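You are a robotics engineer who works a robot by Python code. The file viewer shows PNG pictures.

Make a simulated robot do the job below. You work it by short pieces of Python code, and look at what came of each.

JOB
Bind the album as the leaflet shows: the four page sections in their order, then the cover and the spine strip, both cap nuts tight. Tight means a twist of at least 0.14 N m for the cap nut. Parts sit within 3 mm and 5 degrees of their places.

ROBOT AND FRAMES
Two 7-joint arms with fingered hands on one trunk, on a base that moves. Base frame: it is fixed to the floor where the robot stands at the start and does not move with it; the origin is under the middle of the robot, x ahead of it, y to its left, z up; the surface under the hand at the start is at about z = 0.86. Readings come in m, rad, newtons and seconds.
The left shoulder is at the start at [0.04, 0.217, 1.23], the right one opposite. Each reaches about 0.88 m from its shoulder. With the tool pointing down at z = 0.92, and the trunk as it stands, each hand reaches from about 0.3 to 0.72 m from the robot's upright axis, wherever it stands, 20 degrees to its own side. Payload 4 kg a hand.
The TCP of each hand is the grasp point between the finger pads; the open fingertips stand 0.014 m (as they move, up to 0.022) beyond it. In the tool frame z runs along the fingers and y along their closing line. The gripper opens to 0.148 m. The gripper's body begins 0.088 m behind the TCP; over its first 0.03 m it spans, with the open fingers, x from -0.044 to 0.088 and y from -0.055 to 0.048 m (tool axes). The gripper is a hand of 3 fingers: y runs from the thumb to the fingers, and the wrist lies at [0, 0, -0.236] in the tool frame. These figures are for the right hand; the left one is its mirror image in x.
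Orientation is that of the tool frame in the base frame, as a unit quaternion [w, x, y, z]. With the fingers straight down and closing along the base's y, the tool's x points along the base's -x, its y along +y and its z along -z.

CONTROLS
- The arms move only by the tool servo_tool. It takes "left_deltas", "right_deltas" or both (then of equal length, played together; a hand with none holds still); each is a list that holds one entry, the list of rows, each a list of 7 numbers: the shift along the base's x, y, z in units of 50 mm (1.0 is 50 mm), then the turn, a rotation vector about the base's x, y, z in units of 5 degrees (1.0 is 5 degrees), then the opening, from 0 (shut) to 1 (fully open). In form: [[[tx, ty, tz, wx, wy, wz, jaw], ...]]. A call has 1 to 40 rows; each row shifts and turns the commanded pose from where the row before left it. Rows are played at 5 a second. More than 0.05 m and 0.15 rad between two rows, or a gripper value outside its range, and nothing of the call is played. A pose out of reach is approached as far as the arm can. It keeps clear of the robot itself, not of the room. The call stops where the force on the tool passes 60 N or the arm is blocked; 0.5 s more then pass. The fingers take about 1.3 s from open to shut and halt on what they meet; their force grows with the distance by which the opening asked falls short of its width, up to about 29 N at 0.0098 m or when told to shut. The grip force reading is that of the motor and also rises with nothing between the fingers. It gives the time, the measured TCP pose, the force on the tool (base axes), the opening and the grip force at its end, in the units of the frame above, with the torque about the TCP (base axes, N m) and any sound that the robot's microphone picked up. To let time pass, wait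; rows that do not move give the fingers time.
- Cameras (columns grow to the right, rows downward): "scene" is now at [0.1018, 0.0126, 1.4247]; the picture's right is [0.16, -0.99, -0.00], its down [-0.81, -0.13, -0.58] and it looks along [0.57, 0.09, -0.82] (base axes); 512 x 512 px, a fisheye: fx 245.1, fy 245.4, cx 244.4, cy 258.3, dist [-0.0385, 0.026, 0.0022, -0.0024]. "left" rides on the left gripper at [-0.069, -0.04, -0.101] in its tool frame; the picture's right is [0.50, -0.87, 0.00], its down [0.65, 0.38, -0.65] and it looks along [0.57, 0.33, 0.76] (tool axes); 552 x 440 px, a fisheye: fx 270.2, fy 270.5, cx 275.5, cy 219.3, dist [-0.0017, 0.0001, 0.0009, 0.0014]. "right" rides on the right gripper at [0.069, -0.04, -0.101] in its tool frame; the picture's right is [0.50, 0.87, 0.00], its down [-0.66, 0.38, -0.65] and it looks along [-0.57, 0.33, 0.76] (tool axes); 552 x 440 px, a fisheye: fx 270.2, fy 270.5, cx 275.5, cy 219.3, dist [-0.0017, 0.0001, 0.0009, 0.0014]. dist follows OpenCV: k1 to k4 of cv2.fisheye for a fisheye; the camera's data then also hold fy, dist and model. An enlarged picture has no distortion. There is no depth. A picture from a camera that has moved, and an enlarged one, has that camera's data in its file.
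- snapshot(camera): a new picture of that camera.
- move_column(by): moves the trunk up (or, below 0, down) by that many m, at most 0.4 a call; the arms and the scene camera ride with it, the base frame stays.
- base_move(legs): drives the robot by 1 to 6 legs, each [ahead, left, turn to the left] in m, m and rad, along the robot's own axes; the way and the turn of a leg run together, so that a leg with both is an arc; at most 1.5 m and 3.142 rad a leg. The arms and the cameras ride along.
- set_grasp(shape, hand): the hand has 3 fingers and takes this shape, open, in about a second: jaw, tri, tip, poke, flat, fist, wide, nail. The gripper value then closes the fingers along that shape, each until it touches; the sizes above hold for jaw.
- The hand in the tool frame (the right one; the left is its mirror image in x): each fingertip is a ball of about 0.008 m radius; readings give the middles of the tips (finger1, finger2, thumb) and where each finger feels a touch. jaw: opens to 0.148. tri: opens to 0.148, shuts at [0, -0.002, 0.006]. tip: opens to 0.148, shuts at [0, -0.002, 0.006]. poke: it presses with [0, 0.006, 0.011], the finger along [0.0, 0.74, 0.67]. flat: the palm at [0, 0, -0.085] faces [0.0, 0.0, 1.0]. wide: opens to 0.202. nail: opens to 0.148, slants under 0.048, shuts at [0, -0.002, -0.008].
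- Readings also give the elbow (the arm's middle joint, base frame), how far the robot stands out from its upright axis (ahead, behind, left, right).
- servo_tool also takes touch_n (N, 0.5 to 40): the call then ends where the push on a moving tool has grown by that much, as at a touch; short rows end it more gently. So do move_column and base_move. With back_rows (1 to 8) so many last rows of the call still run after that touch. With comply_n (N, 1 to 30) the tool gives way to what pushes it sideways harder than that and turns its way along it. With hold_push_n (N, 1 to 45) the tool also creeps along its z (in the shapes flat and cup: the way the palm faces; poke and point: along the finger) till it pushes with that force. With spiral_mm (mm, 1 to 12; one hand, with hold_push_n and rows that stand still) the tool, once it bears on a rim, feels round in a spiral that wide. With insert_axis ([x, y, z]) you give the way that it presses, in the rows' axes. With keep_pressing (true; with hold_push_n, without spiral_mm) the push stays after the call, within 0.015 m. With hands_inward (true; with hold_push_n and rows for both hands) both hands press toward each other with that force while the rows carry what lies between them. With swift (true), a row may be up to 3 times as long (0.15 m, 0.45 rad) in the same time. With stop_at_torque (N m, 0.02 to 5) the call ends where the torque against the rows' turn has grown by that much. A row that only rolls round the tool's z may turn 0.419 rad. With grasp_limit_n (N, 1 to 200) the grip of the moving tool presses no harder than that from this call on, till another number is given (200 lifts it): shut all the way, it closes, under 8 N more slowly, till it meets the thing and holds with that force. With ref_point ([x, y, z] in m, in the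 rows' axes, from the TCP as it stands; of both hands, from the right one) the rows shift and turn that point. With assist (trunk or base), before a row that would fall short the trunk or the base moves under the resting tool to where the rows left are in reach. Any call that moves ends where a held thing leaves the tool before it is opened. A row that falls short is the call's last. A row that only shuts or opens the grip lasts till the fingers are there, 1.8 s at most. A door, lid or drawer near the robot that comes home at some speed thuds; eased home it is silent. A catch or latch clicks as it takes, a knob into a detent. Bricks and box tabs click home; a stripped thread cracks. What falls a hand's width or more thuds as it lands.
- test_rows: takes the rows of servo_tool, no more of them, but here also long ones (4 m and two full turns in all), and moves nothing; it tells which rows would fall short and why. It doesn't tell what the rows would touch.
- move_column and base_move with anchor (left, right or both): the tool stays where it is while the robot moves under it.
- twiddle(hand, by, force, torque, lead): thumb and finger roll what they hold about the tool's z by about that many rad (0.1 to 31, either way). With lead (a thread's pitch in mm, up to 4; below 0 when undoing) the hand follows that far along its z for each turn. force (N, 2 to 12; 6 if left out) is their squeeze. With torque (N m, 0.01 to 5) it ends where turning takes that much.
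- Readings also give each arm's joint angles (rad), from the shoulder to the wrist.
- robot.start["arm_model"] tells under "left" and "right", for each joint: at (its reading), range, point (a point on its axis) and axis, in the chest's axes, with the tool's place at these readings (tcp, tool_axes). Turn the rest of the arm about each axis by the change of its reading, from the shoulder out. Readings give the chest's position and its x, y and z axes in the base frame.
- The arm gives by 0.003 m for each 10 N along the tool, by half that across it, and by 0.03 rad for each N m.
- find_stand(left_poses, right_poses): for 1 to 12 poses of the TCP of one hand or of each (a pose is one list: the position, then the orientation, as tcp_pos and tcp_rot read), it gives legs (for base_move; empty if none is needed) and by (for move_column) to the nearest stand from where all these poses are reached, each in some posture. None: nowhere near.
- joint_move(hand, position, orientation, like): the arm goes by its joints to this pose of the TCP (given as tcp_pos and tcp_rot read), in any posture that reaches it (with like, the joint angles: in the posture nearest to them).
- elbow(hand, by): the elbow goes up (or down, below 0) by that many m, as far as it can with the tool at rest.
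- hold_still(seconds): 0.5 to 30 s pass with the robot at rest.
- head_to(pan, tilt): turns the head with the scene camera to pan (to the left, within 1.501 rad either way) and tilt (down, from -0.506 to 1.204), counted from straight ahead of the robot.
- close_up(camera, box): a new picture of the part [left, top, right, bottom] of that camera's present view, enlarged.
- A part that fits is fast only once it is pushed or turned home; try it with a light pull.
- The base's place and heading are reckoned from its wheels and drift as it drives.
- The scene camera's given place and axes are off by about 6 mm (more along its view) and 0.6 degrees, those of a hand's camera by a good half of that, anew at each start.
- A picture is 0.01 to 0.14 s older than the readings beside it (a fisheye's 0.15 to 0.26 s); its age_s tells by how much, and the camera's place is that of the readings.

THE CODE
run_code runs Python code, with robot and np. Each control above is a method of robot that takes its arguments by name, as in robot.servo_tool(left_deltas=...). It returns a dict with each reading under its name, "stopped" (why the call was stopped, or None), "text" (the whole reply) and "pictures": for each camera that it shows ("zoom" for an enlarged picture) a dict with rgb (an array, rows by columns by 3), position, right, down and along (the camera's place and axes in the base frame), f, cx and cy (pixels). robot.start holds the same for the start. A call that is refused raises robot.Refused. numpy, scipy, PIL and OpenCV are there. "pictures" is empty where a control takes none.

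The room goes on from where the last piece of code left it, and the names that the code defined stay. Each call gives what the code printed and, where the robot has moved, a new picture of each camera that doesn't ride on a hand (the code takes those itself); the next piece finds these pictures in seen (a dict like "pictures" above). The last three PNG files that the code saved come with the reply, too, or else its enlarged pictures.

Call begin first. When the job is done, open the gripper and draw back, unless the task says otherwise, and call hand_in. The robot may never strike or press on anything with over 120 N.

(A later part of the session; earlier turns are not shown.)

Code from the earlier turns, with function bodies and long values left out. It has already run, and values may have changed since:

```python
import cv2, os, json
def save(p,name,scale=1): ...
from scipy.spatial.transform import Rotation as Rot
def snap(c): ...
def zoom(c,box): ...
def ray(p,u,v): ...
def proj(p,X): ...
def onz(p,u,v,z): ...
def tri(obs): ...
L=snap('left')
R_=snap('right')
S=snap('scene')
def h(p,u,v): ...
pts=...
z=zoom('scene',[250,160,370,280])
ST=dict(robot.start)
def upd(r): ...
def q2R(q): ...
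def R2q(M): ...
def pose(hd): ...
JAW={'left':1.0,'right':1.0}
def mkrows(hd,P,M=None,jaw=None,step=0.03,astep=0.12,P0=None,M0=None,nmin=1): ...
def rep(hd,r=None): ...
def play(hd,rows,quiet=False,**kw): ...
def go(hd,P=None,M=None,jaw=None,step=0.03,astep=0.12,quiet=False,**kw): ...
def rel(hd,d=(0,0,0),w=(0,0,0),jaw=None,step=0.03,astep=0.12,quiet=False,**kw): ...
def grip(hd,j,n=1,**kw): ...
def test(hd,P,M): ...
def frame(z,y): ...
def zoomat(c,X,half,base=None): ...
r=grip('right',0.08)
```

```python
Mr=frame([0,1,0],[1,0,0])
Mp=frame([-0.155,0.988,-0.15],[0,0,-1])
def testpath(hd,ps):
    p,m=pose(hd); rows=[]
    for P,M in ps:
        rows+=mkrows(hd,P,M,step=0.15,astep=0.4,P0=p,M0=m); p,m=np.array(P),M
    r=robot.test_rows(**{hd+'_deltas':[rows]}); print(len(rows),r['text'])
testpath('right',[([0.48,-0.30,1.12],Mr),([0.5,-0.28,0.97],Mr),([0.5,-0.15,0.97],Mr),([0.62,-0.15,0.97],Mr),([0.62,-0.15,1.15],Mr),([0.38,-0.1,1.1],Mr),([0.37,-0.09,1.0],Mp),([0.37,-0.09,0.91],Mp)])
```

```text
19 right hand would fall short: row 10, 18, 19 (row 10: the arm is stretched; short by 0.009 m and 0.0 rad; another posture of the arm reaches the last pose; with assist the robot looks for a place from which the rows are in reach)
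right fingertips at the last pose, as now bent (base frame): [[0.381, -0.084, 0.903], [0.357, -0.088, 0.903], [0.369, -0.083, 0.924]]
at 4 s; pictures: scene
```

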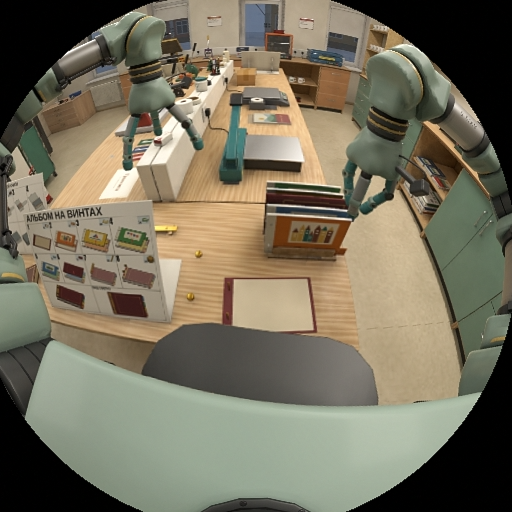

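```python
from scipy.optimize import least_squares
AM=robot.start['arm_model']
def fk(hd,q,dz=0,chest=None):
    m=AM[hd]; Rm=np.eye(3); t=np.zeros(3); pts=[]
    for i in range(7):
        a=np.array(m['axis'][i]);a/=np.linalg.norm(a);p=np.array(m['point'][i])
        pts.append(Rm@p+t)
        Ri=Rot.from_rotvec(a*(q[i]-m['at'][i])).as_matrix()
        t=Rm@(p-Ri@p)+t; Rm=Rm@Ri
    C=np.array(ST['chest axes']).T; c=np.array(ST['chest position'])+[0,0,dz]
    P=C@(Rm@np.array(m['tcp'])+t)+c; M=C@Rm@np.array(m['tool_axes']).T
    return P,M,[C@p+c for p in pts]
def ik(hd,P,M,q0,dz=0,w=0.002):
    rg=np.array(AM[hd]['range']); q0=np.clip(q0,rg[:,0]+1e-3,rg[:,1]-1e-3)
    def f(q):
        p,m,_=fk(hd,q,dz); return np.r_[p-P,0.2*Rot.from_matrix(m@M.T).as_rotvec(),w*(q-q0)]
    s=least_squares(f,q0,bounds=(rg[:,0],rg[:,1])); return s.x,np.linalg.norm(s.fun[:6])
print(fk('right',ST['right_joint angles'])[0],ST['right_tcp_pos'])
path=[([0.48,-0.30,1.12],Mr),([0.5,-0.28,0.97],Mr),([0.5,-0.15,0.97],Mr),([0.62,-0.15,0.97],Mr),([0.62,-0.15,1.15],Mr),([0.38,-0.1,1.1],Mr),([0.37,-0.09,1.0],Mp),([0.37,-0.09,0.91],Mp)]
from scipy.spatial.transform import Slerp
for dz in (0,-0.1,-0.18):
    q=np.array(ST['right_joint angles']); p,m=pose('right'); print('dz',dz)
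    for P,M in path:
        for s in (0.25,.5,.75,1):
            Mi=Rot.from_rotvec(s*Rot.from_matrix(M@m.T).as_rotvec()).as_matrix()@m
            q,e=ik('right',p+(np.array(P)-p)*s,Mi,q,dz)
        p,m=np.array(P),M
        print(P,np.round(q,2),'%.4f'%e,fk('right',q,dz)[2][3])
r=robot.find_stand(right_poses=[list(P)+R2q(M) for P,M in path]); print(r['text'])
```

```text
[ 0.4262 -0.1315  1.1543] [0.4321, -0.1301, 1.1502]
dz 0
[0.48, -0.3, 1.12] [ 0.8   1.04 -0.66  1.27 -1.    1.84  2.65] 0.0000 [ 0.2013 -0.5215  1.1072]
[0.5, -0.28, 0.97] [ 0.76  0.82 -0.81  0.89 -1.17  2.02  2.22] 0.0000 [ 0.237  -0.4681  1.0515]
[0.5, -0.15, 0.97] [ 0.64  0.72 -0.73  1.27 -1.07  1.52  2.6 ] 0.0000 [ 0.2295 -0.4416  1.0125]
[0.62, -0.15, 0.97] [ 1.1   0.33 -0.98  0.19 -1.29  2.11  2.06] 0.0083 [ 0.3619 -0.3123  1.0854]
[0.62, -0.15, 1.15] [ 1.17  0.56 -0.81  0.86 -1.17  1.75  2.76] 0.0000 [ 0.3419 -0.3939  1.1241]
[0.38, -0.1, 1.1] [ 0.71  1.09 -0.93  2.08 -0.66  0.83  3.  ] 0.0000 [ 0.178  -0.5288  1.0976]
[0.37, -0.09, 1.0] [ 1.64  0.81 -2.57  1.95  0.49  1.02  3.  ] 0.0402 [ 0.3048 -0.4693  1.2237]
[0.37, -0.09, 0.91] [ 1.45  0.7  -2.57  1.7   0.38  1.15  3.  ] 0.0210 [ 0.3241 -0.4398  1.1716]
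dz -0.1
[0.48, -0.3, 1.12] [ 1.    1.09 -0.68  1.34 -0.93  1.8   2.88] 0.0000 [ 0.2097 -0.5309  1.0496]
[0.5, -0.28, 0.97] [ 0.82  0.95 -0.77  1.16 -1.02  1.84  2.53] 0.0000 [ 0.2216 -0.5018  0.9899]
[0.5, -0.15, 0.97] [ 0.76  0.83 -0.75  1.49 -0.96  1.37  2.87] 0.0000 [ 0.2349 -0.473   0.9564]
[0.62, -0.15, 0.97] [ 1.11  0.52 -0.92  0.7  -1.13  1.82  2.51] 0.0000 [ 0.3424 -0.3774  1.0017]
[0.62, -0.15, 1.15] [ 1.34  0.6  -0.86  0.91 -1.09  1.7   2.94] 0.0000 [ 0.3505 -0.4031  1.0782]
[0.38, -0.1, 1.1] [ 1.31  1.2  -1.36  2.17 -0.31  0.71  3.  ] 0.0000 [ 0.1962 -0.5461  1.0959]
[0.37, -0.09, 1.0] [ 1.88  0.9  -2.57  2.22  0.74  0.82  3.  ] 0.0617 [ 0.276  -0.4921  1.1802]
[0.37, -0.09, 0.91] [ 1.66  0.82 -2.57  1.98  0.51  1.    3.  ] 0.0425 [ 0.3022 -0.472   1.1292]
dz -0.18
[0.48, -0.3, 1.12] [ 1.27  1.11 -0.83  1.31 -0.86  1.78  3.  ] 0.0001 [ 0.2207 -0.5333  1.016 ]
[0.5, -0.28, 0.97] [ 1.    1.04 -0.89  1.27 -0.86  1.74  2.69] 0.0000 [ 0.2209 -0.5208  0.9563]
[0.5, -0.15, 0.97] [ 0.97  0.93 -0.89  1.59 -0.79  1.26  2.99] 0.0000 [ 0.2458 -0.4953  0.932 ]
[0.62, -0.15, 0.97] [ 1.23  0.61 -1.02  0.87 -0.96  1.69  2.71] 0.0000 [ 0.3413 -0.4042  0.9612]
[0.62, -0.15, 1.15] [ 1.55  0.6  -1.02  0.84 -0.97  1.71  3.  ] 0.0000 [ 0.3563 -0.4005  1.0588]
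[0.38, -0.1, 1.1] [ 1.84  1.2  -1.72  2.16 -0.09  0.71  3.  ] 0.0000 [ 0.1961 -0.5458  1.0889]
[0.37, -0.09, 1.0] [ 2.13  0.94 -2.57  2.39  1.03  0.67  3.  ] 0.0771 [ 0.2467 -0.5023  1.1494]
[0.37, -0.09, 0.91] [ 1.85  0.89 -2.57  2.19  0.71  0.84  3.  ] 0.0597 [ 0.2792 -0.4903  1.0943]
legs: [[0.0, 0.0, 0.524]]
by: -0.1
at 4 s; pictures: scene
```

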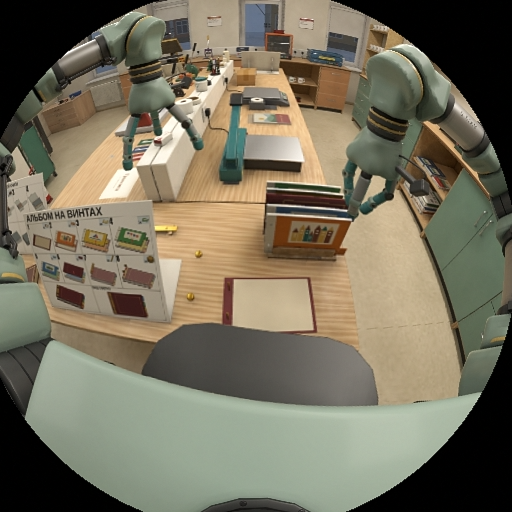

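```python
rng=np.random.default_rng(0)
def follow(hd,q,path,dz,verbose=True):
    p,m,_=fk(hd,q,dz); worst=0; out=[]
    for P,M in path:
        for s in (0.33,.66,1):
            Mi=Rot.from_rotvec(s*Rot.from_matrix(M@m.T).as_rotvec()).as_matrix()@m
            q,e=ik(hd,p+(np.array(P)-p)*s,Mi,q,dz); worst=max(worst,e)
        p,m=np.array(P),M; out.append(q)
        if verbose: print('  ',np.round(P,3),np.round(q,2),'%.4f'%e,fk(hd,q,dz)[2][3],'ax6',axis(hd,q,5))
    return out,worst
def axis(hd,q,j):
    m=AM[hd]; Rm=np.eye(3)
    for i in range(j):
        a=np.array(m['axis'][i]);a/=np.linalg.norm(a)
        Rm=Rm@Rot.from_rotvec(a*(q[i]-m['at'][i])).as_matrix()
    return np.round(Rm@np.array(m['axis'][j]),2)
dz=-0.08
for q0 in ([1.1,1.0,-0.9,1.3,0.5,-1.8,0],[1.1,1.0,-0.9,1.3,-2.5,-1.8,0],[1.1,1.0,-0.9,1.3,2.5,-1.8,-2],[1.1,1.0,-0.9,1.3,1,-1.8,2]):
    q,e=ik('right',np.array(path[0][0]),Mr,np.array(q0,float),dz,w=0.0005); print(np.round(q,2),e)
    if e<1e-3: follow('right',q,path[1:],dz)
```

```text
[ 0.71  0.65  0.23  1.49  2.86 -2.13  1.5 ] 0.02637115536396291
[ 1.22  1.17 -1.14  1.34 -2.78 -1.73  0.61] 1.2863659772046917e-06
   [ 0.5  -0.28  0.97] [ 0.99  1.   -1.18  1.12 -2.79 -1.79  0.33] 0.0000 [ 0.2294 -0.5097  1.0395] ax6 [ 0.28  0.5  -0.82]
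   [ 0.5  -0.15  0.97] [ 1.14  0.94 -1.47  1.46 -2.86 -1.25  0.02] 0.0000 [ 0.2567 -0.4952  1.0531] ax6 [ 0.02  0.5  -0.87]
   [ 0.62 -0.15  0.97] [ 1.23  0.54 -1.45  0.62 -2.69 -1.8   0.3 ] 0.0001 [ 0.351  -0.3784  1.0457] ax6 [ 0.26  0.5  -0.83]
   [ 0.62 -0.15  1.15] [ 1.53  0.67 -1.47  0.91 -2.75 -1.59  0.52] 0.0000 [ 0.343  -0.4215  1.1406] ax6 [ 0.43  0.5  -0.75]
   [ 0.38 -0.1   1.1 ] [ 1.54  1.2  -1.72  2.16 -2.86 -0.71 -0.06] 0.0000 [ 0.2006 -0.5457  1.1418] ax6 [-0.05  0.5  -0.86]
   [ 0.37 -0.09  1.  ] [ 1.78  0.99 -2.27  2.03 -2.68 -0.87  1.19] 0.0000 [ 0.2576 -0.51    1.1765] ax6 [-0.38  0.32 -0.87]
   [ 0.37 -0.09  0.91] [ 1.52  0.93 -2.24  1.88 -2.66 -0.91  1.  ] 0.0000 [ 0.2766 -0.4944  1.121 ] ax6 [-0.52  0.31 -0.8 ]
[ 0.71  0.65  0.23  1.49  2.86 -2.13  1.5 ] 0.026371161017399253
[ 0.71  0.65  0.23  1.49  2.86 -2.13  1.5 ] 0.02637115294412107
at 4 s; pictures: none, as the robot has not moved
```

```python
print(onz(*h(S,910,650),0),onz(*h(S,925,715),0),onz(*h(S,805,395),0))
L1=snap('left')
for a in [(360,652),(320,680),(285,745),(420,646)]:
    print(a,tri([h(S,*a),h(L,765,388)]))
for a in [(715,700),(745,735),(680,675),(625,664)]:
    print(a,tri([h(S,*a),h(L,968,277)]))
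save(zoom('left',[352,110,552,310]),'a.png',1.5)
```

```text
[ 0.7197 -1.5976  0.    ] [ 0.4437 -1.6255  0.    ] [ 2.189  -1.4208  0.    ]
(360, 652) (array([0.2554, 0.1861, 0.9087]), [0.0007740928491715709, 0.0007724057901199699])
(320, 680) (array([0.2243, 0.2059, 0.8912]), [0.02437790954775002, 0.024378968999690286])
(285, 745) (array([0.1552, 0.2219, 0.8406]), [0.05293693650027953, 0.05293891355323432])
(420, 646) (array([0.2688, 0.1535, 0.9107]), [0.0352021458291583, 0.03520410335000927])
(715, 700) (array([ 0.2371, -0.1575,  0.8747]), [0.07580720163168798, 0.07580871451660245])
(745, 735) (array([ 0.2022, -0.1972,  0.8436]), [0.08988989974857098, 0.08989099380117105])
(680, 675) (array([ 0.2615, -0.1229,  0.8945]), [0.05942428122759144, 0.05942582204621705])
(625, 664) (array([ 0.2754, -0.0831,  0.9027]), [0.031465142998591385, 0.03146606787934447])
at 4 s; pictures: a.png
```

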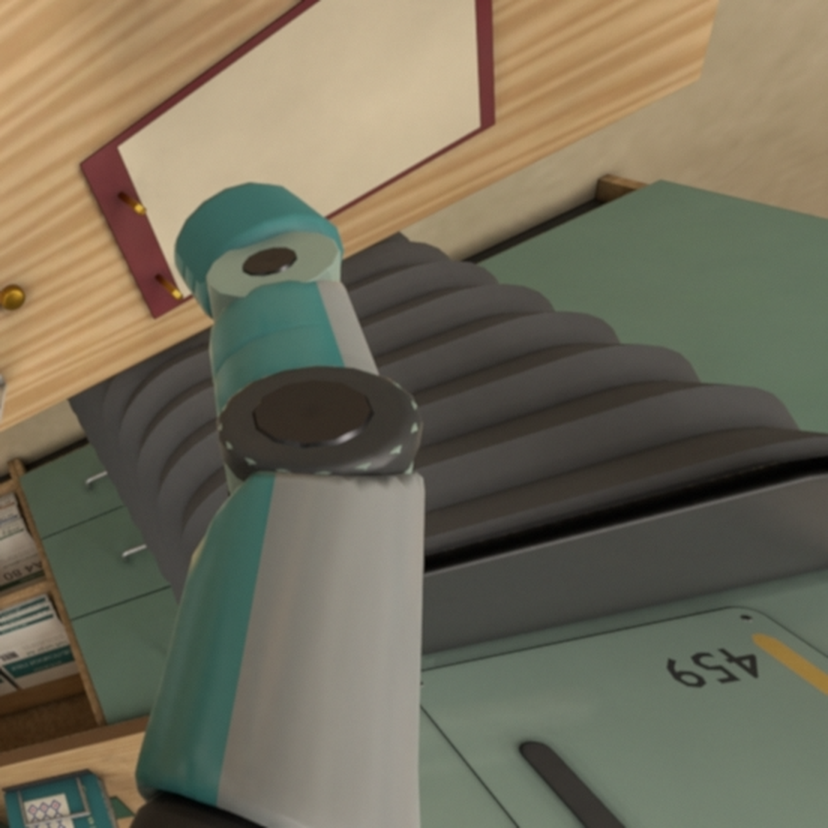

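```python
go('right',[0.45,-0.45,1.2])
r=upd(robot.move_column(by=-0.08,anchor='left')); rep('left',r); rep('right'); print(ST['chest position'])
q,e=ik('right',np.array([0.47,-0.36,1.12]),Mr,np.array([1.5,1.1,-1.6,1.3,-2.5,-1.8,0.6]),0,w=0.0005); print(q,e)
try:
    r=upd(robot.joint_move(hand='right',position=[0.47,-0.36,1.12],orientation=R2q(Mr),like=q.tolist())); print(r['text'])
except robot.Refused as ex: print('refused',ex)
```

```text
right t=7.3 p [ 0.4496 -0.4508  1.2017] z [-0.004  0.002 -1.   ] y [0.    1.    0.002] F [0.0, -0.7, -0.3] T [0.01, 0.0, 0.0] w 0.0127 gf 0.0 
left t=9.2 p [0.5179 0.259  1.1931] z [-0.002  0.    -1.   ] y [0. 1. 0.] F [-0.4, 0.4, 0.0] T [0.01, 0.03, 0.03] w 0.1478 gf 0.0 
right t=9.2 p [ 0.4506 -0.4504  1.1219] z [-0.004  0.002 -1.   ] y [0.    1.    0.002] F [0.1, 0.3, -0.4] T [0.02, -0.05, -0.03] w 0.0127 gf 0.0 
[0.0056, -0.001, 1.1515]
[ 1.5054  1.2143 -1.5842  1.157  -2.4802 -1.9929  0.5806] 7.758045500451573e-07
time_s: 16.0
left_tcp_pos: [0.5174, 0.2599, 1.1926]
left_tcp_rot: [-0.001, 0.0, 1.0, 0.0]
left_force: [-0.2, 0.3, 0.5]
left_wrist_torque: [-0.01, -0.03, 0.02]
left_width: 0.1478
left_finger_force: 0.1
left_shape: jaw
left_fingertips: [[-0.0712, 0.0418, 0.0063], [0.071, 0.0406, 0.0055], [0.0002, -0.0822, 0.0058]]
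left_joint angles: [2.325, 0.59, -1.983, 1.278, -1.803, 2.243, -1.752]
left_elbow: [0.282, 0.3949, 1.3541]
right_tcp_pos: [0.4692, -0.3607, 1.1206]
right_tcp_rot: [0.502, -0.499, -0.5, -0.499]
right_force: [0.7, 0.4, -0.6]
right_wrist_torque: [-0.04, -0.01, 0.0]
right_width: 0.0127
right_finger_force: 0.0
right_shape: jaw
right_fingertips: [[0.012, 0.0066, 0.0057], [-0.0117, 0.0068, 0.006], [0.0, -0.0139, 0.0052]]
right_joint angles: [1.578, 1.229, -1.662, 1.176, -2.452, -1.991, 0.578]
right_elbow: [0.1902, -0.5493, 1.1433]
trunk travel left (down, up): [-0.32, 0.186]
robot x, y, heading: [0.0038, -0.0011, -0.001]
stands out: [0.613, 0.276, 0.474, 0.649]
chest position: [0.0043, -0.0011, 1.1428]
chest axes: [[1.0, 0.0, -0.0042], [0.0, 1.0, 0.0011], [0.0042, -0.0011, 1.0]]
head pan, tilt: [0.157, 0.949]
at 16 s; pictures: scene
```

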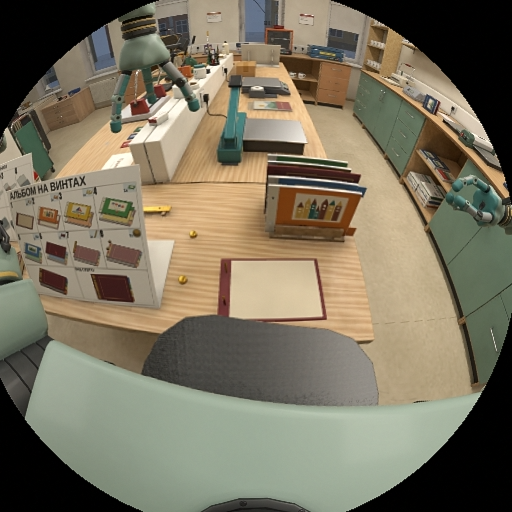

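```python
go('right',[0.50,-0.29,1.06],Mr)
A1=zoomat('right',[0.56,-0.12,0.97],95); save(A1,'a.png')
go('right',[0.50,-0.27,0.95],Mr)
A2=zoomat('right',[0.56,-0.12,0.96],100); save(A2,'b.png')
A3=zoom('scene',[258,140,372,254]); save(A3,'c.png',2)
print(A1['rgb'].shape,A3['rgb'].shape)
```

```text
right t=17.3 p [ 0.5001 -0.2886  1.0606] z [ 0.004  1.    -0.002] y [ 1.    -0.004 -0.002] F [-0.2, 0.1, -0.2] T [0.01, -0.01, -0.01] w 0.0127 gf 0.0 
right t=18.5 p [ 0.501  -0.2705  0.9499] z [0.002 1.    0.004] y [ 1.    -0.002  0.006] F [0.3, 0.9, -0.1] T [0.03, 0.0, 0.0] w 0.0127 gf 0.0 
(552, 552, 3) (512, 512, 3)
at 19 s; pictures: scene, a.png, b.png, c.png
```

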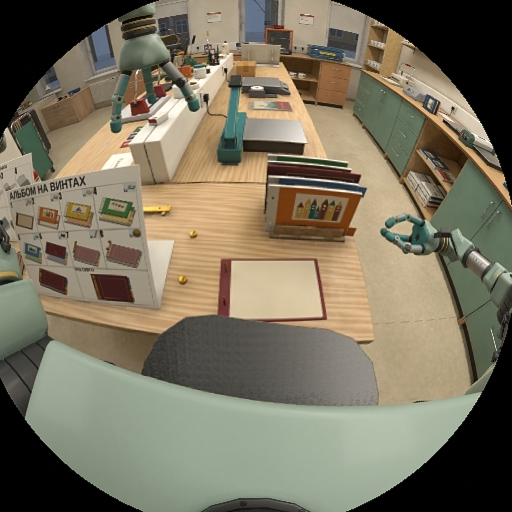

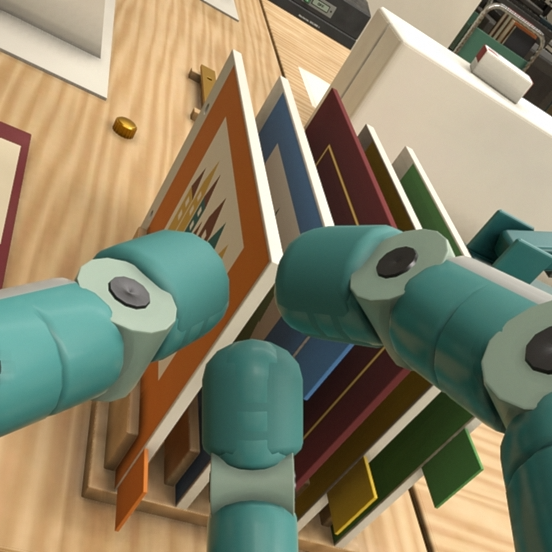

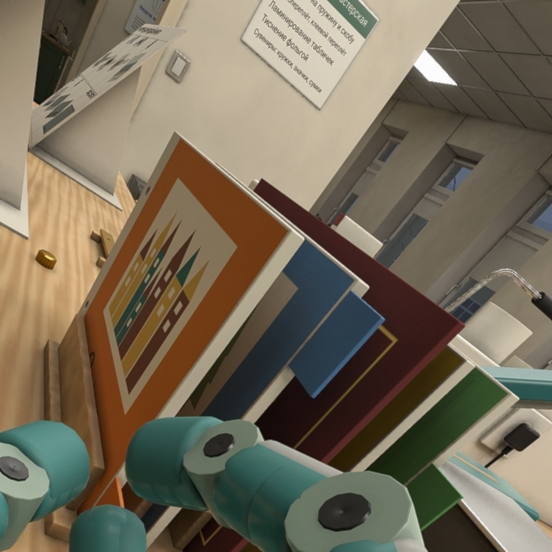

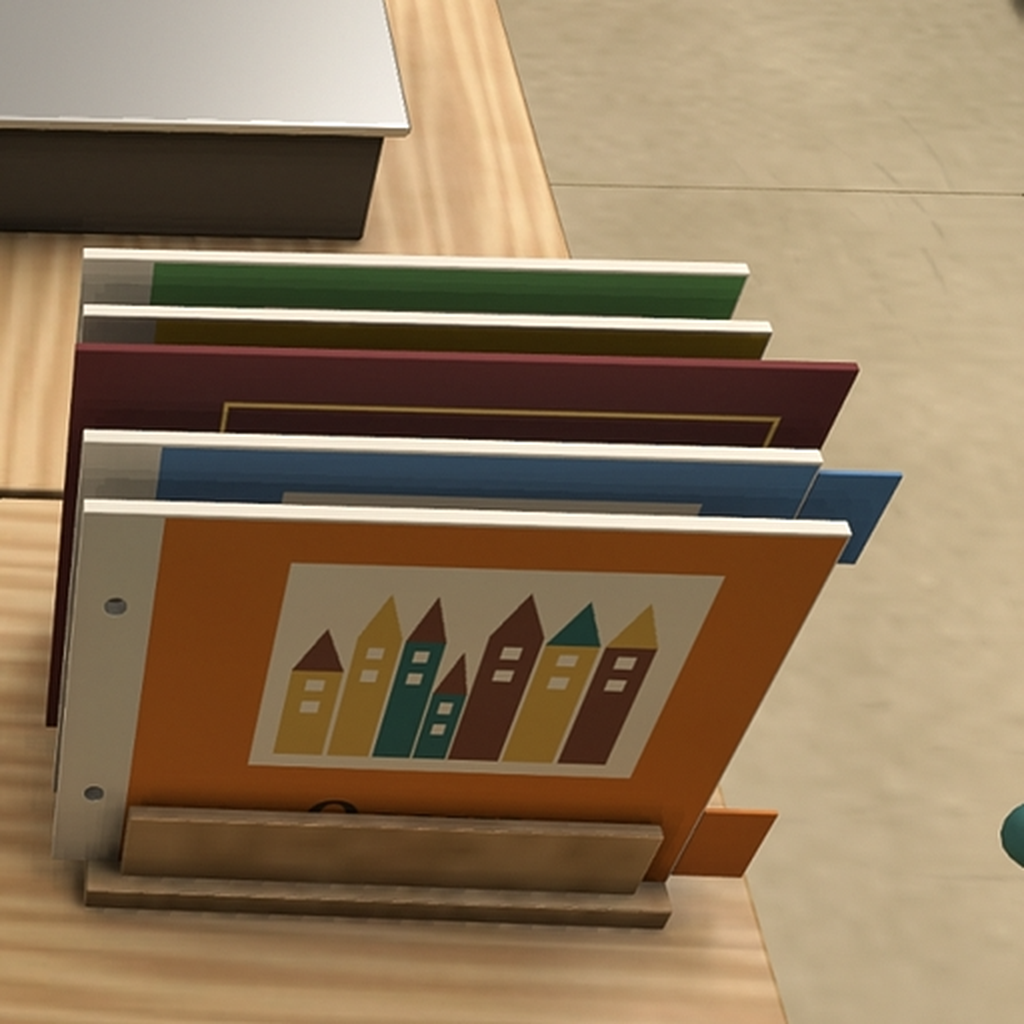

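```python
O={'or_TL':[(A1,232,52),(A2,175,132),h(A3,84,512)],'or_TR':[(A1,270,263),(A2,290,232),h(A3,851,534)],
'bl_TL':[(A1,281,78),h(A3,83,442)],'bl_TR':[(A2,357,279),h(A3,822,462)],
'co_TL':[(A1,330,88),(A2,260,179),h(A3,76,351)],'co_TR':[(A2,459,321),h(A3,858,371)],
'ye_TL':[(A1,366,126),h(A3,83,315)],'ye_TR':[(A2,468,360),h(A3,772,333)],
'gr_TL':[(A1,406,148),h(A3,83,261)],'gr_TR':[(A2,510,391),h(A3,749,275)],
'or_tab_bot':[(A1,116,529),h(A3,744,877)],'or_tab_top':[(A1,143,493),h(A3,777,814)],
'or_hole_top':[(A2,148,187),h(A3,115,606)],'or_hole_bot':[(A2,86,304),h(A3,94,793)],
'rack_base':[(A1,82,496),h(A3,665,927)]}
for k,o in O.items():
    X,e=tri(o); print(k,X,np.array(e), tri(o[:2])[0] if len(o)>2 else '')
```

```text
or_TL [0.5127 0.0254 1.0156] [0.0022 0.0049 0.0069] [0.5123 0.0389 1.011 ]
or_TR [ 0.5315 -0.1855  1.0179] [0.0019 0.0072 0.0082] [ 0.5339 -0.172   1.0109]
bl_TL [0.5452 0.0282 1.0189] [0.0041 0.0041] 
bl_TR [ 0.5639 -0.1815  1.0184] [0.0077 0.0077] 
co_TL [0.5752 0.0356 1.0242] [0.0025 0.006  0.0081] [0.5778 0.0539 1.0187]
co_TR [ 0.5979 -0.1921  1.0267] [0.0079 0.0079] 
ye_TL [0.6076 0.0347 1.0195] [0.005 0.005] 
ye_TR [ 0.6273 -0.1743  1.0191] [0.0078 0.0078] 
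gr_TL [0.639  0.0379 1.0195] [0.0046 0.0046] 
gr_TR [ 0.6576 -0.1702  1.0196] [0.0082 0.0082] 
or_tab_bot [ 0.5326 -0.2107  0.8856] [0.0013 0.0013] 
or_tab_top [ 0.5335 -0.2105  0.9144] [0.0024 0.0024] 
or_hole_top [0.5136 0.0133 0.9846] [0.0051 0.0051] 
or_hole_bot [0.514  0.0119 0.9046] [0.0047 0.0047] 
rack_base [ 0.5187 -0.1883  0.871 ] [0.0015 0.0015]
at 19 s; pictures: none, as the robot has not moved
```

```python
CAMT={'left':np.array([-0.069,-0.04,-0.101]),'right':np.array([0.069,-0.04,-0.101])}
def lookpose(hd,C,T,udir,ang=15):
    # camera at C; target T seen at 'ang' deg from tool z toward the fingers; udir: base direction from camera toward the hand
    d=np.array(T,float)-C; d/=np.linalg.norm(d)
    u=np.array(udir,float); u-=d*(u@d); u/=np.linalg.norm(u)
    ut=np.array([0.866 if hd=='left' else -0.866,0.5,0]); zt=np.array([0,0,1.]); a=np.radians(ang)
    dt=np.cos(a)*zt+np.sin(a)*ut; ut2=-np.sin(a)*zt+np.cos(a)*ut
    M=np.column_stack([d,u,np.cross(d,u)])@np.column_stack([dt,ut2,np.cross(dt,ut2)]).T
    U,_,V=np.linalg.svd(M); M=U@V
    return np.array(C)-M@CAMT[hd],M
T=np.array([0.34,0.10,0.9])
for ud in ([-1,0.3,0],[-0.5,1,0],[0,1,0],[0.6,1,0],[1,0,0]):
  for ang in (15,35):
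    P,M=lookpose('left',np.array([0.36,0.11,1.18]),T,ud,ang)
    q,e=ik('left',P,M,np.array(ST['left_joint angles']),w=0.0005)
    pts=fk('left',q)[2]
    print(ud,ang,P,M[:,2],np.round(q,2),'%.4f'%e,'elb',pts[3],'wr',pts[5])
```

```text
[-1, 0.3, 0] 15 [0.303  0.1207 1.0651] [ 0.1785 -0.1094 -0.9778] [ 2.05  0.68 -1.42  2.48 -1.75  1.79 -0.06] 0.0000 elb [0.3057 0.4221 1.2867] wr [0.2608 0.1465 1.2956]
[-1, 0.3, 0] 35 [0.3438 0.1077 1.0523] [ 0.4896 -0.1954 -0.8498] [ 1.49  0.46 -0.83  2.51 -2.81  2.86 -0.7 ] 0.0274 elb [0.3763 0.3584 1.1362] wr [0.2636 0.1423 1.2729]
[-0.5, 1, 0] 15 [0.3289 0.1514 1.0622] [ 0.047  -0.2659 -0.9629] [ 2.09  0.91 -1.62  2.35 -1.57  1.59 -1.18] 0.0000 elb [0.255  0.4852 1.2653] wr [0.3179 0.214  1.2891]
[-0.5, 1, 0] 35 [0.3477 0.1121 1.0519] [ 0.1982 -0.5422 -0.8166] [ 1.93  1.03 -1.56  2.47 -1.69  1.2  -0.97] 0.0000 elb [0.2407 0.5116 1.2197] wr [0.3009 0.2399 1.2444]
[0, 1, 0] 15 [0.3516 0.1567 1.0604] [-0.0681 -0.293  -0.9537] [ 2.04  0.9  -1.65  2.19 -1.51  1.64 -1.83] 0.0000 elb [0.263  0.483  1.2553] wr [0.3677 0.2257 1.2851]
[0, 1, 0] 35 [0.351  0.1128 1.0517] [-0.0569 -0.6024 -0.7962] [ 1.87  1.01 -1.59  2.25 -1.36  1.25 -1.75] 0.0000 elb [0.2498 0.5078 1.2092] wr [0.3644 0.2548 1.2393]
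[0.6, 1, 0] 15 [0.3777 0.1493 1.0588] [-0.201  -0.2562 -0.9455] [ 1.98  0.8  -1.67  1.98 -1.49  1.78 -2.53] 0.0000 elb [0.2942 0.4548 1.2524] wr [0.4252 0.2097 1.2816]
[0.6, 1, 0] 35 [0.3548 0.1117 1.0514] [-0.3513 -0.5207 -0.7781] [ 1.77  0.86 -1.54  1.98 -1.26  1.59 -2.52] 0.0000 elb [0.2951 0.4718 1.1974] wr [0.4377 0.2344 1.2348]
[1, 0, 0] 15 [0.4024 0.1055 1.0586] [-0.3269 -0.0337 -0.9444] [ 2.04  0.55 -1.72  2.06 -1.57  1.68 -3.  ] 0.0808 elb [0.332  0.3814 1.2883] wr [0.3908 0.1086 1.2757]
[1, 0, 0] 35 [0.3582 0.1053 1.0514] [-0.6304 -0.0277 -0.7757] [ 1.63  0.56 -1.29  1.99 -1.57  2.07 -3.  ] 0.0914 elb [0.3633 0.3834 1.1729] wr [0.422  0.1214 1.2503]
at 19 s; pictures: none, as the robot has not moved
```

```python
VIEWS=[]
BC=np.array([0.362,-0.012,0.866])
def fitzoom(c,Xs,margin=12):
    b=snap(c); uv=np.array([proj(b,X) for X in Xs]); H,W=b['rgb'].shape[:2]
    lo=uv.min(0)-margin; hi=uv.max(0)+margin; s=min(max(hi-lo),H-2); cen=(lo+hi)/2
    cen=np.clip(cen,s/2+.5,[W-s/2-.5,H-s/2-.5]); l,t=np.round(cen-s/2); s=int(s)
    z=zoom(c,[l,t,l+s,t+s]); z=dict(z); z['cam']=c; z['base']={k:v for k,v in b.items() if k!='rgb'}
    return z,b
BCC=[[0.4183,0.1208,0.866],[0.4535,-0.1033,0.866],[0.3027,-0.1273,0.866],[0.2656,0.0982,0.866],[0.30,0.09,0.905],[0.38,0.105,0.905]]
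def view(c,Xs=BCC):
    z,b=fitzoom(c,Xs); VIEWS.append(z); return z
def sheet(ims,name,cols=3,size=None):
    ims=[i['rgb'] if isinstance(i,dict) else i for i in ims]; s=size or 552
    ims=[cv2.resize(i,(s,int(i.shape[0]*s/i.shape[1])),interpolation=cv2.INTER_CUBIC) for i in ims]
    hh=max(i.shape[0] for i in ims); rows=(len(ims)+cols-1)//cols
    out=np.zeros((rows*hh,cols*s,3),np.uint8)
    for k,i in enumerate(ims): out[k//cols*hh:k//cols*hh+i.shape[0],k%cols*s:(k%cols+1)*s]=i
    save(out,name)
view('scene')
grip('left',0.05,quiet=True)
go('left',[0.45,0.13,1.19],quiet=True)
Tb=np.array([0.35,0.03,0.87])
for C,ud,ang in [([0.36,0.08,1.23],[0,1,0],8),([0.45,0.05,1.24],[-0.8,1,0],8),([0.33,0.0,1.22],[0.6,1,0],8),([0.36,0.11,1.22],[0,1,0],8)]:
    P,M=lookpose('left',np.array(C),Tb,ud,ang); go('left',P,M); upd(robot.hold_still(seconds=0.5)); view('left')
sheet(VIEWS,'a.png')
```

```text
left t=26.3 p [0.3589 0.13   1.1101] z [-0.0238 -0.2762 -0.9608] y [ 0.8615  0.4819 -0.1599] F [0.3, -0.5, 0.3] T [0.01, -0.03, -0.01] w 0.0082 gf 0.1 
left t=28.3 p [0.3821 0.0964 1.1421] z [-0.1753 -0.159  -0.9716] y [ 0.3434  0.915  -0.2117] F [-0.2, 0.0, -0.2] T [0.06, 0.01, 0.02] w 0.0082 gf 0.0 
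left t=31.6 p [0.3698 0.0644 1.1152] z [-0.0229 -0.0366 -0.9991] y [ 0.9996 -0.0174 -0.0223] F [-0.3, -0.3, -0.3] T [-0.01, 0.03, 0.01] w 0.0082 gf 0.0 
left t=33.8 p [0.3572 0.1484 1.0977] z [-0.0232 -0.3538 -0.935 ] y [ 0.8591  0.4712 -0.1996] F [0.1, 0.7, 0.3] T [0.03, 0.0, -0.01] w 0.0082 gf 0.1
at 34 s; pictures: scene, a.png
```

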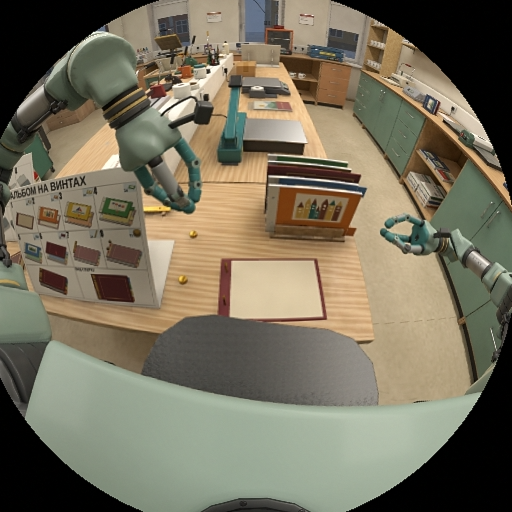

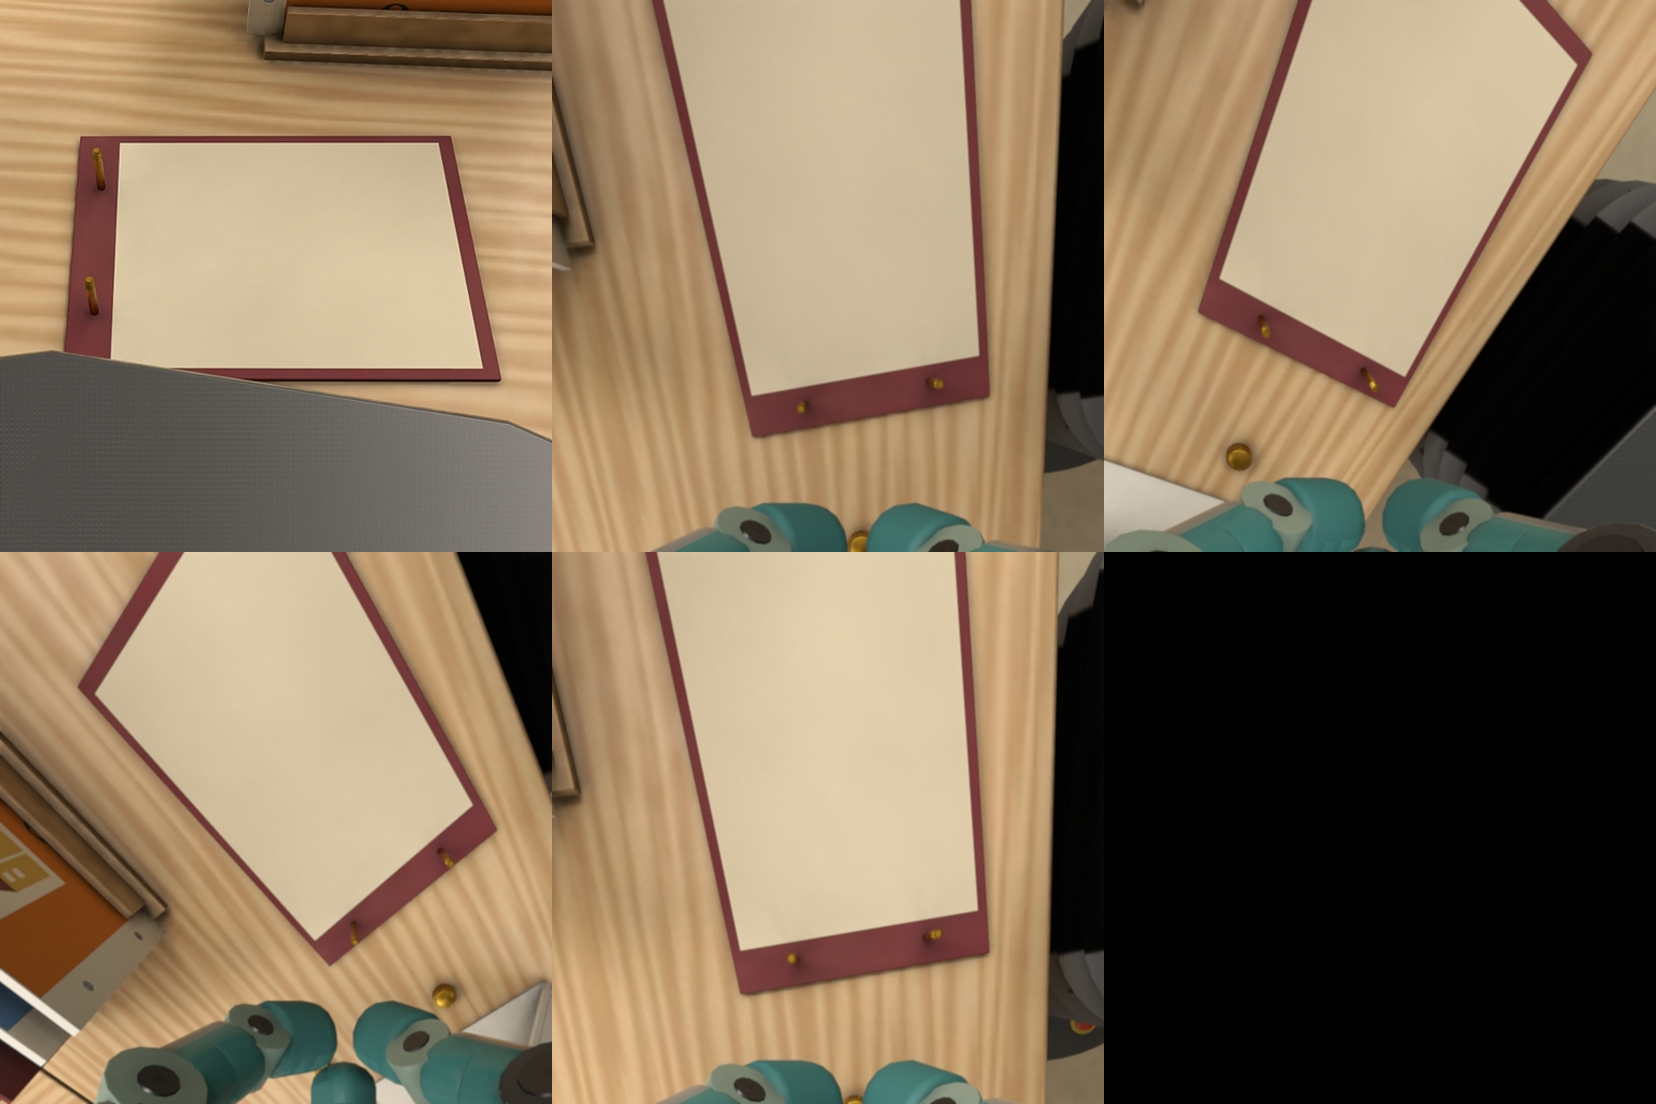

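```python
for C,ud,ang in [([0.40,0.16,1.25],[0,1,0],20),([0.30,0.06,1.25],[0.1,1,0],18),([0.36,0.11,1.22],[0,1,0],8)]:
    P,M=lookpose('left',np.array(C),Tb,ud,ang); go('left',P,M); upd(robot.hold_still(seconds=0.5)); view('left')
LOBS=pose('left')
Tb2=np.array([0.36,-0.01,0.866]); RP=[]
q=np.array(ST['right_joint angles'])
for C,ud,ang in [([0.36,-0.28,1.12],[1,-0.5,-0.6],15),([0.38,-0.25,1.12],[0,-1,-1],15),([0.42,-0.27,1.07],[-1,-0.5,-0.6],15),([0.40,-0.14,1.17],[-1,-0.7,0],15),([0.33,-0.12,1.2],[0,-1,0],15)]:
    P,M=lookpose('right',np.array(C),Tb2,ud,ang); RP.append((P,M)); print(P,M[:,2],M[:,1])
follow('right',q,[([0.45,-0.32,1.05],Mr)]+RP,0)
testpath('right',[([0.45,-0.32,1.05],Mr)]+RP)
```

```text
left t=36.0 p [0.3826 0.1588 1.1226] z [-0.1022 -0.6236 -0.775 ] y [ 0.8206  0.3875 -0.4201] F [0.3, -0.9, -0.2] T [0.02, -0.02, 0.0] w 0.0082 gf 0.1 
left t=38.4 p [0.3213 0.0943 1.1274] z [ 0.0887 -0.3862 -0.9181] y [ 0.926   0.3717 -0.0669] F [0.2, 0.1, 0.4] T [0.0, -0.01, 0.01] w 0.0082 gf 0.0 
left t=40.1 p [0.3565 0.1486 1.0972] z [-0.0249 -0.3529 -0.9353] y [ 0.859   0.4711 -0.2006] F [0.3, -0.4, 0.1] T [0.0, -0.02, -0.01] w 0.0082 gf 0.1 
[ 0.4002 -0.2153  1.0163] [-0.2041  0.8126 -0.5459] [0.9134 0.3588 0.1925]
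[ 0.3735 -0.2059  0.9993] [-0.0556  0.8504 -0.5232] [ 0.858  -0.2273 -0.4606]
[ 0.3597 -0.2036  0.9777] [ 0.0273  0.8753 -0.4828] [ 0.1323 -0.4819 -0.8662]
[ 0.3431 -0.1209  1.0562] [ 0.1016  0.5139 -0.8518] [ 0.0352 -0.8576 -0.5131]
[ 0.3416 -0.1315  1.0723] [ 0.0749  0.547  -0.8338] [ 0.887  -0.4186 -0.1949]
   [ 0.45 -0.32  1.05] [ 1.41  1.25 -1.66  1.36 -2.57 -1.76  0.3 ] 0.0000 [ 0.179  -0.5554  1.1182] ax6 [ 0.26  0.5  -0.83]
   [ 0.4   -0.215  1.016] [ 2.21  0.97 -2.57  1.74 -2.86 -1.36 -0.15] 0.0128 [ 0.2303 -0.51    1.2553] ax6 [ 0.06  0.01 -1.  ]
   [ 0.373 -0.206  0.999] [ 2.15  1.08 -2.57  1.86 -2.86 -1.18  0.58] 0.0372 [ 0.2084 -0.5324  1.2258] ax6 [-0.05  0.11 -0.99]
   [ 0.36  -0.204  0.978] [ 2.07  1.17 -2.57  1.95 -2.86 -1.01  1.27] 0.0421 [ 0.1887 -0.5481  1.1971] ax6 [-0.17  0.18 -0.97]
   [ 0.343 -0.121  1.056] [ 2.53  0.55 -2.57  1.99 -2.86 -1.06  2.04] 0.0988 [ 0.2436 -0.3948  1.3914] ax6 [ 0.26 -0.21 -0.94]
   [ 0.342 -0.132  1.072] [ 2.55  0.61 -2.57  1.97 -2.86 -1.15  1.02] 0.0909 [ 0.2315 -0.4149  1.3859] ax6 [ 0.29 -0.17 -0.94]
14 right hand would fall short: row 3, 4, 5, 6, 7, 8, 9, 10, 11, 12, 13, 14 (row 3: joint 3, 5 at its end (1 is at the shoulder); short by 0.017 m and 0.105 rad; another posture of the arm reaches the last pose; with assist the robot looks for a place from which the rows are in reach)
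right fingertips at the last pose, as now bent (base frame): [[0.354, -0.122, 1.071], [0.343, -0.139, 1.059], [0.33, -0.122, 1.07]]
at 41 s; pictures: scene, 062_zoom.png, 066_zoom.png, 070_zoom.png
```

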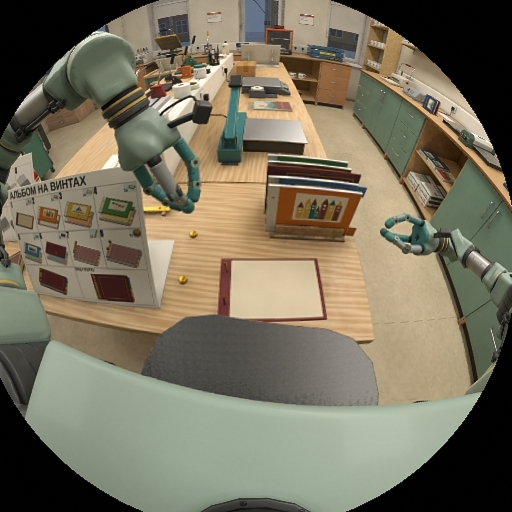

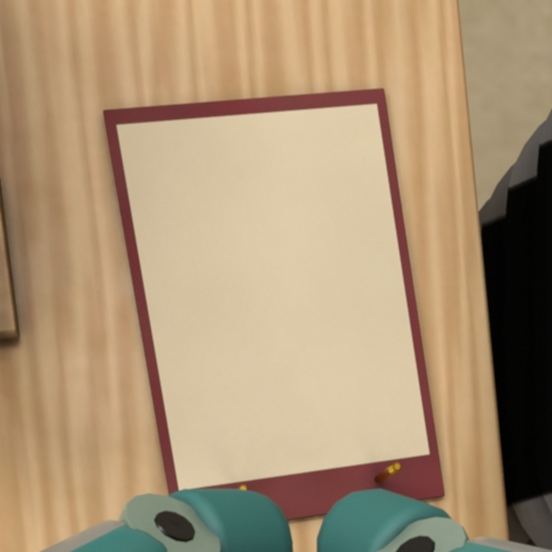

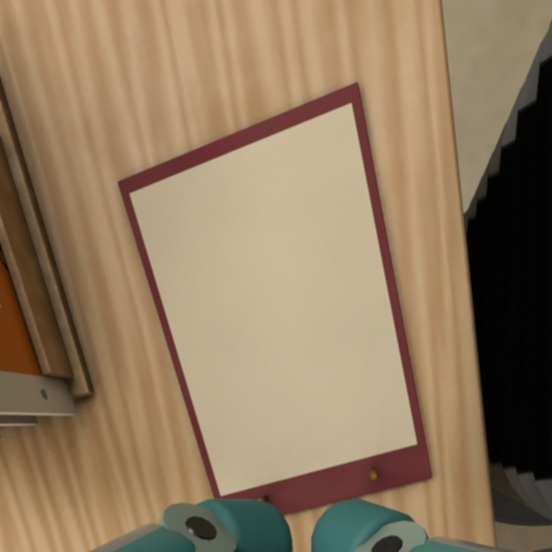

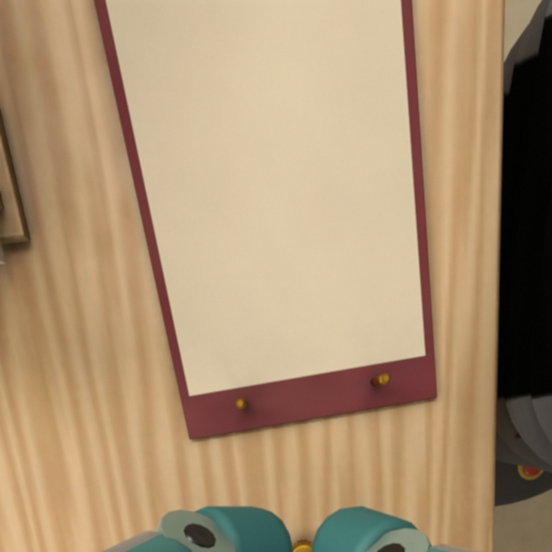

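```python
yaw=np.radians(8.7)
EY=np.array([-np.sin(yaw),np.cos(yaw),0]); EX=np.array([np.cos(yaw),np.sin(yaw),0]); EZ=np.array([0,0,1.])
def Mplace(t,roll=0):
    t=np.radians(t); M=frame(EY*np.cos(t)-EZ*np.sin(t),[0,0,-1])
    return M@Rot.from_rotvec([0,0,np.radians(roll)]).as_matrix()
for dz in (0,0.06):
  for t in (0,8,15,22,30):
    for z in (0.92,1.0):
        q,e=ik('right',np.array([0.372,-0.085,z]),Mplace(t),np.array([1.52,0.93,-2.24,1.88,-2.66,-0.91,1.]),dz,w=0.0005)
        print(dz,t,z,np.round(q,2),'%.4f'%e)
```

```text
0 0 0.92 [ 1.42  0.92 -2.15  1.84 -2.54 -1.04  0.98] 0.0000
0 0 1.0 [ 1.63  0.99 -2.16  1.99 -2.56 -0.96  1.11] 0.0000
0 8 0.92 [ 1.55  0.93 -2.23  1.91 -2.65 -0.89  1.02] 0.0000
0 8 1.0 [ 1.78  0.98 -2.25  2.03 -2.67 -0.86  1.19] 0.0000
0 15 0.92 [ 1.68  0.91 -2.32  1.97 -2.74 -0.77  1.07] 0.0000
0 15 1.0 [ 1.92  0.95 -2.35  2.07 -2.74 -0.78  1.25] 0.0000
0 22 0.92 [ 1.81  0.87 -2.42  2.02 -2.8  -0.67  1.11] 0.0000
0 22 1.0 [ 2.06  0.89 -2.47  2.1  -2.78 -0.71  1.29] 0.0000
0 30 0.92 [ 1.96  0.79 -2.54  2.08 -2.82 -0.56  1.13] 0.0000
0 30 1.0 [ 2.2   0.81 -2.57  2.13 -2.83 -0.65  1.36] 0.0000
0.06 0 0.92 [ 1.28  0.85 -2.14  1.69 -2.52 -1.12  0.91] 0.0000
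0.06 0 1.0 [ 1.47  0.94 -2.16  1.88 -2.55 -1.02  1.  ] 0.0000
0.06 8 0.92 [ 1.39  0.87 -2.21  1.78 -2.63 -0.95  0.93] 0.0000
0.06 8 1.0 [ 1.61  0.94 -2.24  1.95 -2.66 -0.88  1.06] 0.0000
0.06 15 0.92 [ 1.51  0.87 -2.28  1.85 -2.72 -0.8   0.96] 0.0000
0.06 15 1.0 [ 1.74  0.93 -2.33  2.   -2.74 -0.77  1.11] 0.0000
0.06 22 0.92 [ 1.63  0.85 -2.37  1.92 -2.8  -0.67  0.99] 0.0000
0.06 22 1.0 [ 1.88  0.88 -2.43  2.05 -2.8  -0.67  1.15] 0.0000
0.06 30 0.92 [ 1.77  0.78 -2.5   1.99 -2.83 -0.53  1.01] 0.0000
0.06 30 1.0 [ 2.03  0.79 -2.56  2.1  -2.82 -0.58  1.18] 0.0000
at 41 s; pictures: none, as the robot has not moved
```

```python
RP=[([0.39,-0.24,1.02],Mplace(10,-90)),([0.36,-0.17,1.01],Mplace(17,-45)),([0.34,-0.22,1.0],Mplace(12,0)),([0.33,-0.12,0.99],Mplace(22,35)),([0.35,-0.09,0.99],Mplace(22,0))]
print(RP[0][1])
go('right',[0.47,-0.31,1.02],Mr,jaw=0.6)
testpath('right',RP)
n0=len(VIEWS)
for P,M in RP:
    r=go('right',P,M); 
    if r['stopped']: break
    upd(robot.hold_still(seconds=0.5)); view('right')
view('scene')
sheet(VIEWS[n0:],'a.png')
```

```text
[[-0.0263  0.9885 -0.149 ]
 [ 0.1717  0.1513  0.9735]
 [ 0.9848 -0.     -0.1736]]
right t=41.7 p [ 0.47   -0.3099  1.0197] z [-0.002  1.    -0.002] y [ 1.     0.002 -0.004] F [0.6, 0.4, 0.4] T [-0.01, 0.03, 0.01] w 0.0893 gf 0.2 
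9 right hand would fall short: row 6, 7, 8 (row 6: joint 3, 5 at its end (1 is at the shoulder); short by 0.016 m and 0.105 rad; another posture of the arm reaches the last pose; with assist the robot looks for a place from which the rows are in reach)
right fingertips at the last pose, as now bent (base frame): [[0.395, -0.087, 0.964], [0.306, -0.101, 0.963], [0.346, -0.065, 1.036]]
right t=43.1 p [ 0.3909 -0.2382  1.0197] z [-0.1486  0.9743 -0.1692] y [0.9885 0.1515 0.0041] F [0.3, 0.3, -0.1] T [-0.01, -0.01, 0.0] w 0.0894 gf 0.0 
right t=45.6 p [ 0.3605 -0.1717  1.0086] z [-0.1475  0.9445 -0.2936] y [ 0.7301 -0.0963 -0.6765] F [-0.3, -0.5, 0.5] T [-0.01, -0.04, -0.03] w 0.0894 gf 0.2 
right t=47.8 p [ 0.3393 -0.2197  0.9996] z [-0.147   0.9674 -0.2061] y [ 0.0323 -0.2036 -0.9785] F [-0.8, -0.2, 0.4] T [-0.01, -0.02, -0.01] w 0.0894 gf 0.2 
right t=49.3 p [ 0.3376 -0.1919  0.9971] z [-0.1389  0.958  -0.2507] y [-0.1263 -0.2683 -0.955 ] F [-0.1, 0.4, -0.5] T [0.04, -0.03, -0.04] w 0.0894 gf 0.1 
    right hand out of reach, approached as far as the arm can: row 2 (row 2: joint 3, 5 at its end (1 is at the shoulder); short by 0.006 m and 0.035 rad)
right t=51.8 p [ 0.3516 -0.0913  0.9895] z [-0.1359  0.9183 -0.3718] y [ 0.0549 -0.3677 -0.9283] F [-0.8, 0.4, 0.3] T [0.02, -0.01, 0.01] w 0.0893 gf 0.1
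at 52 s; pictures: scene, a.png
```

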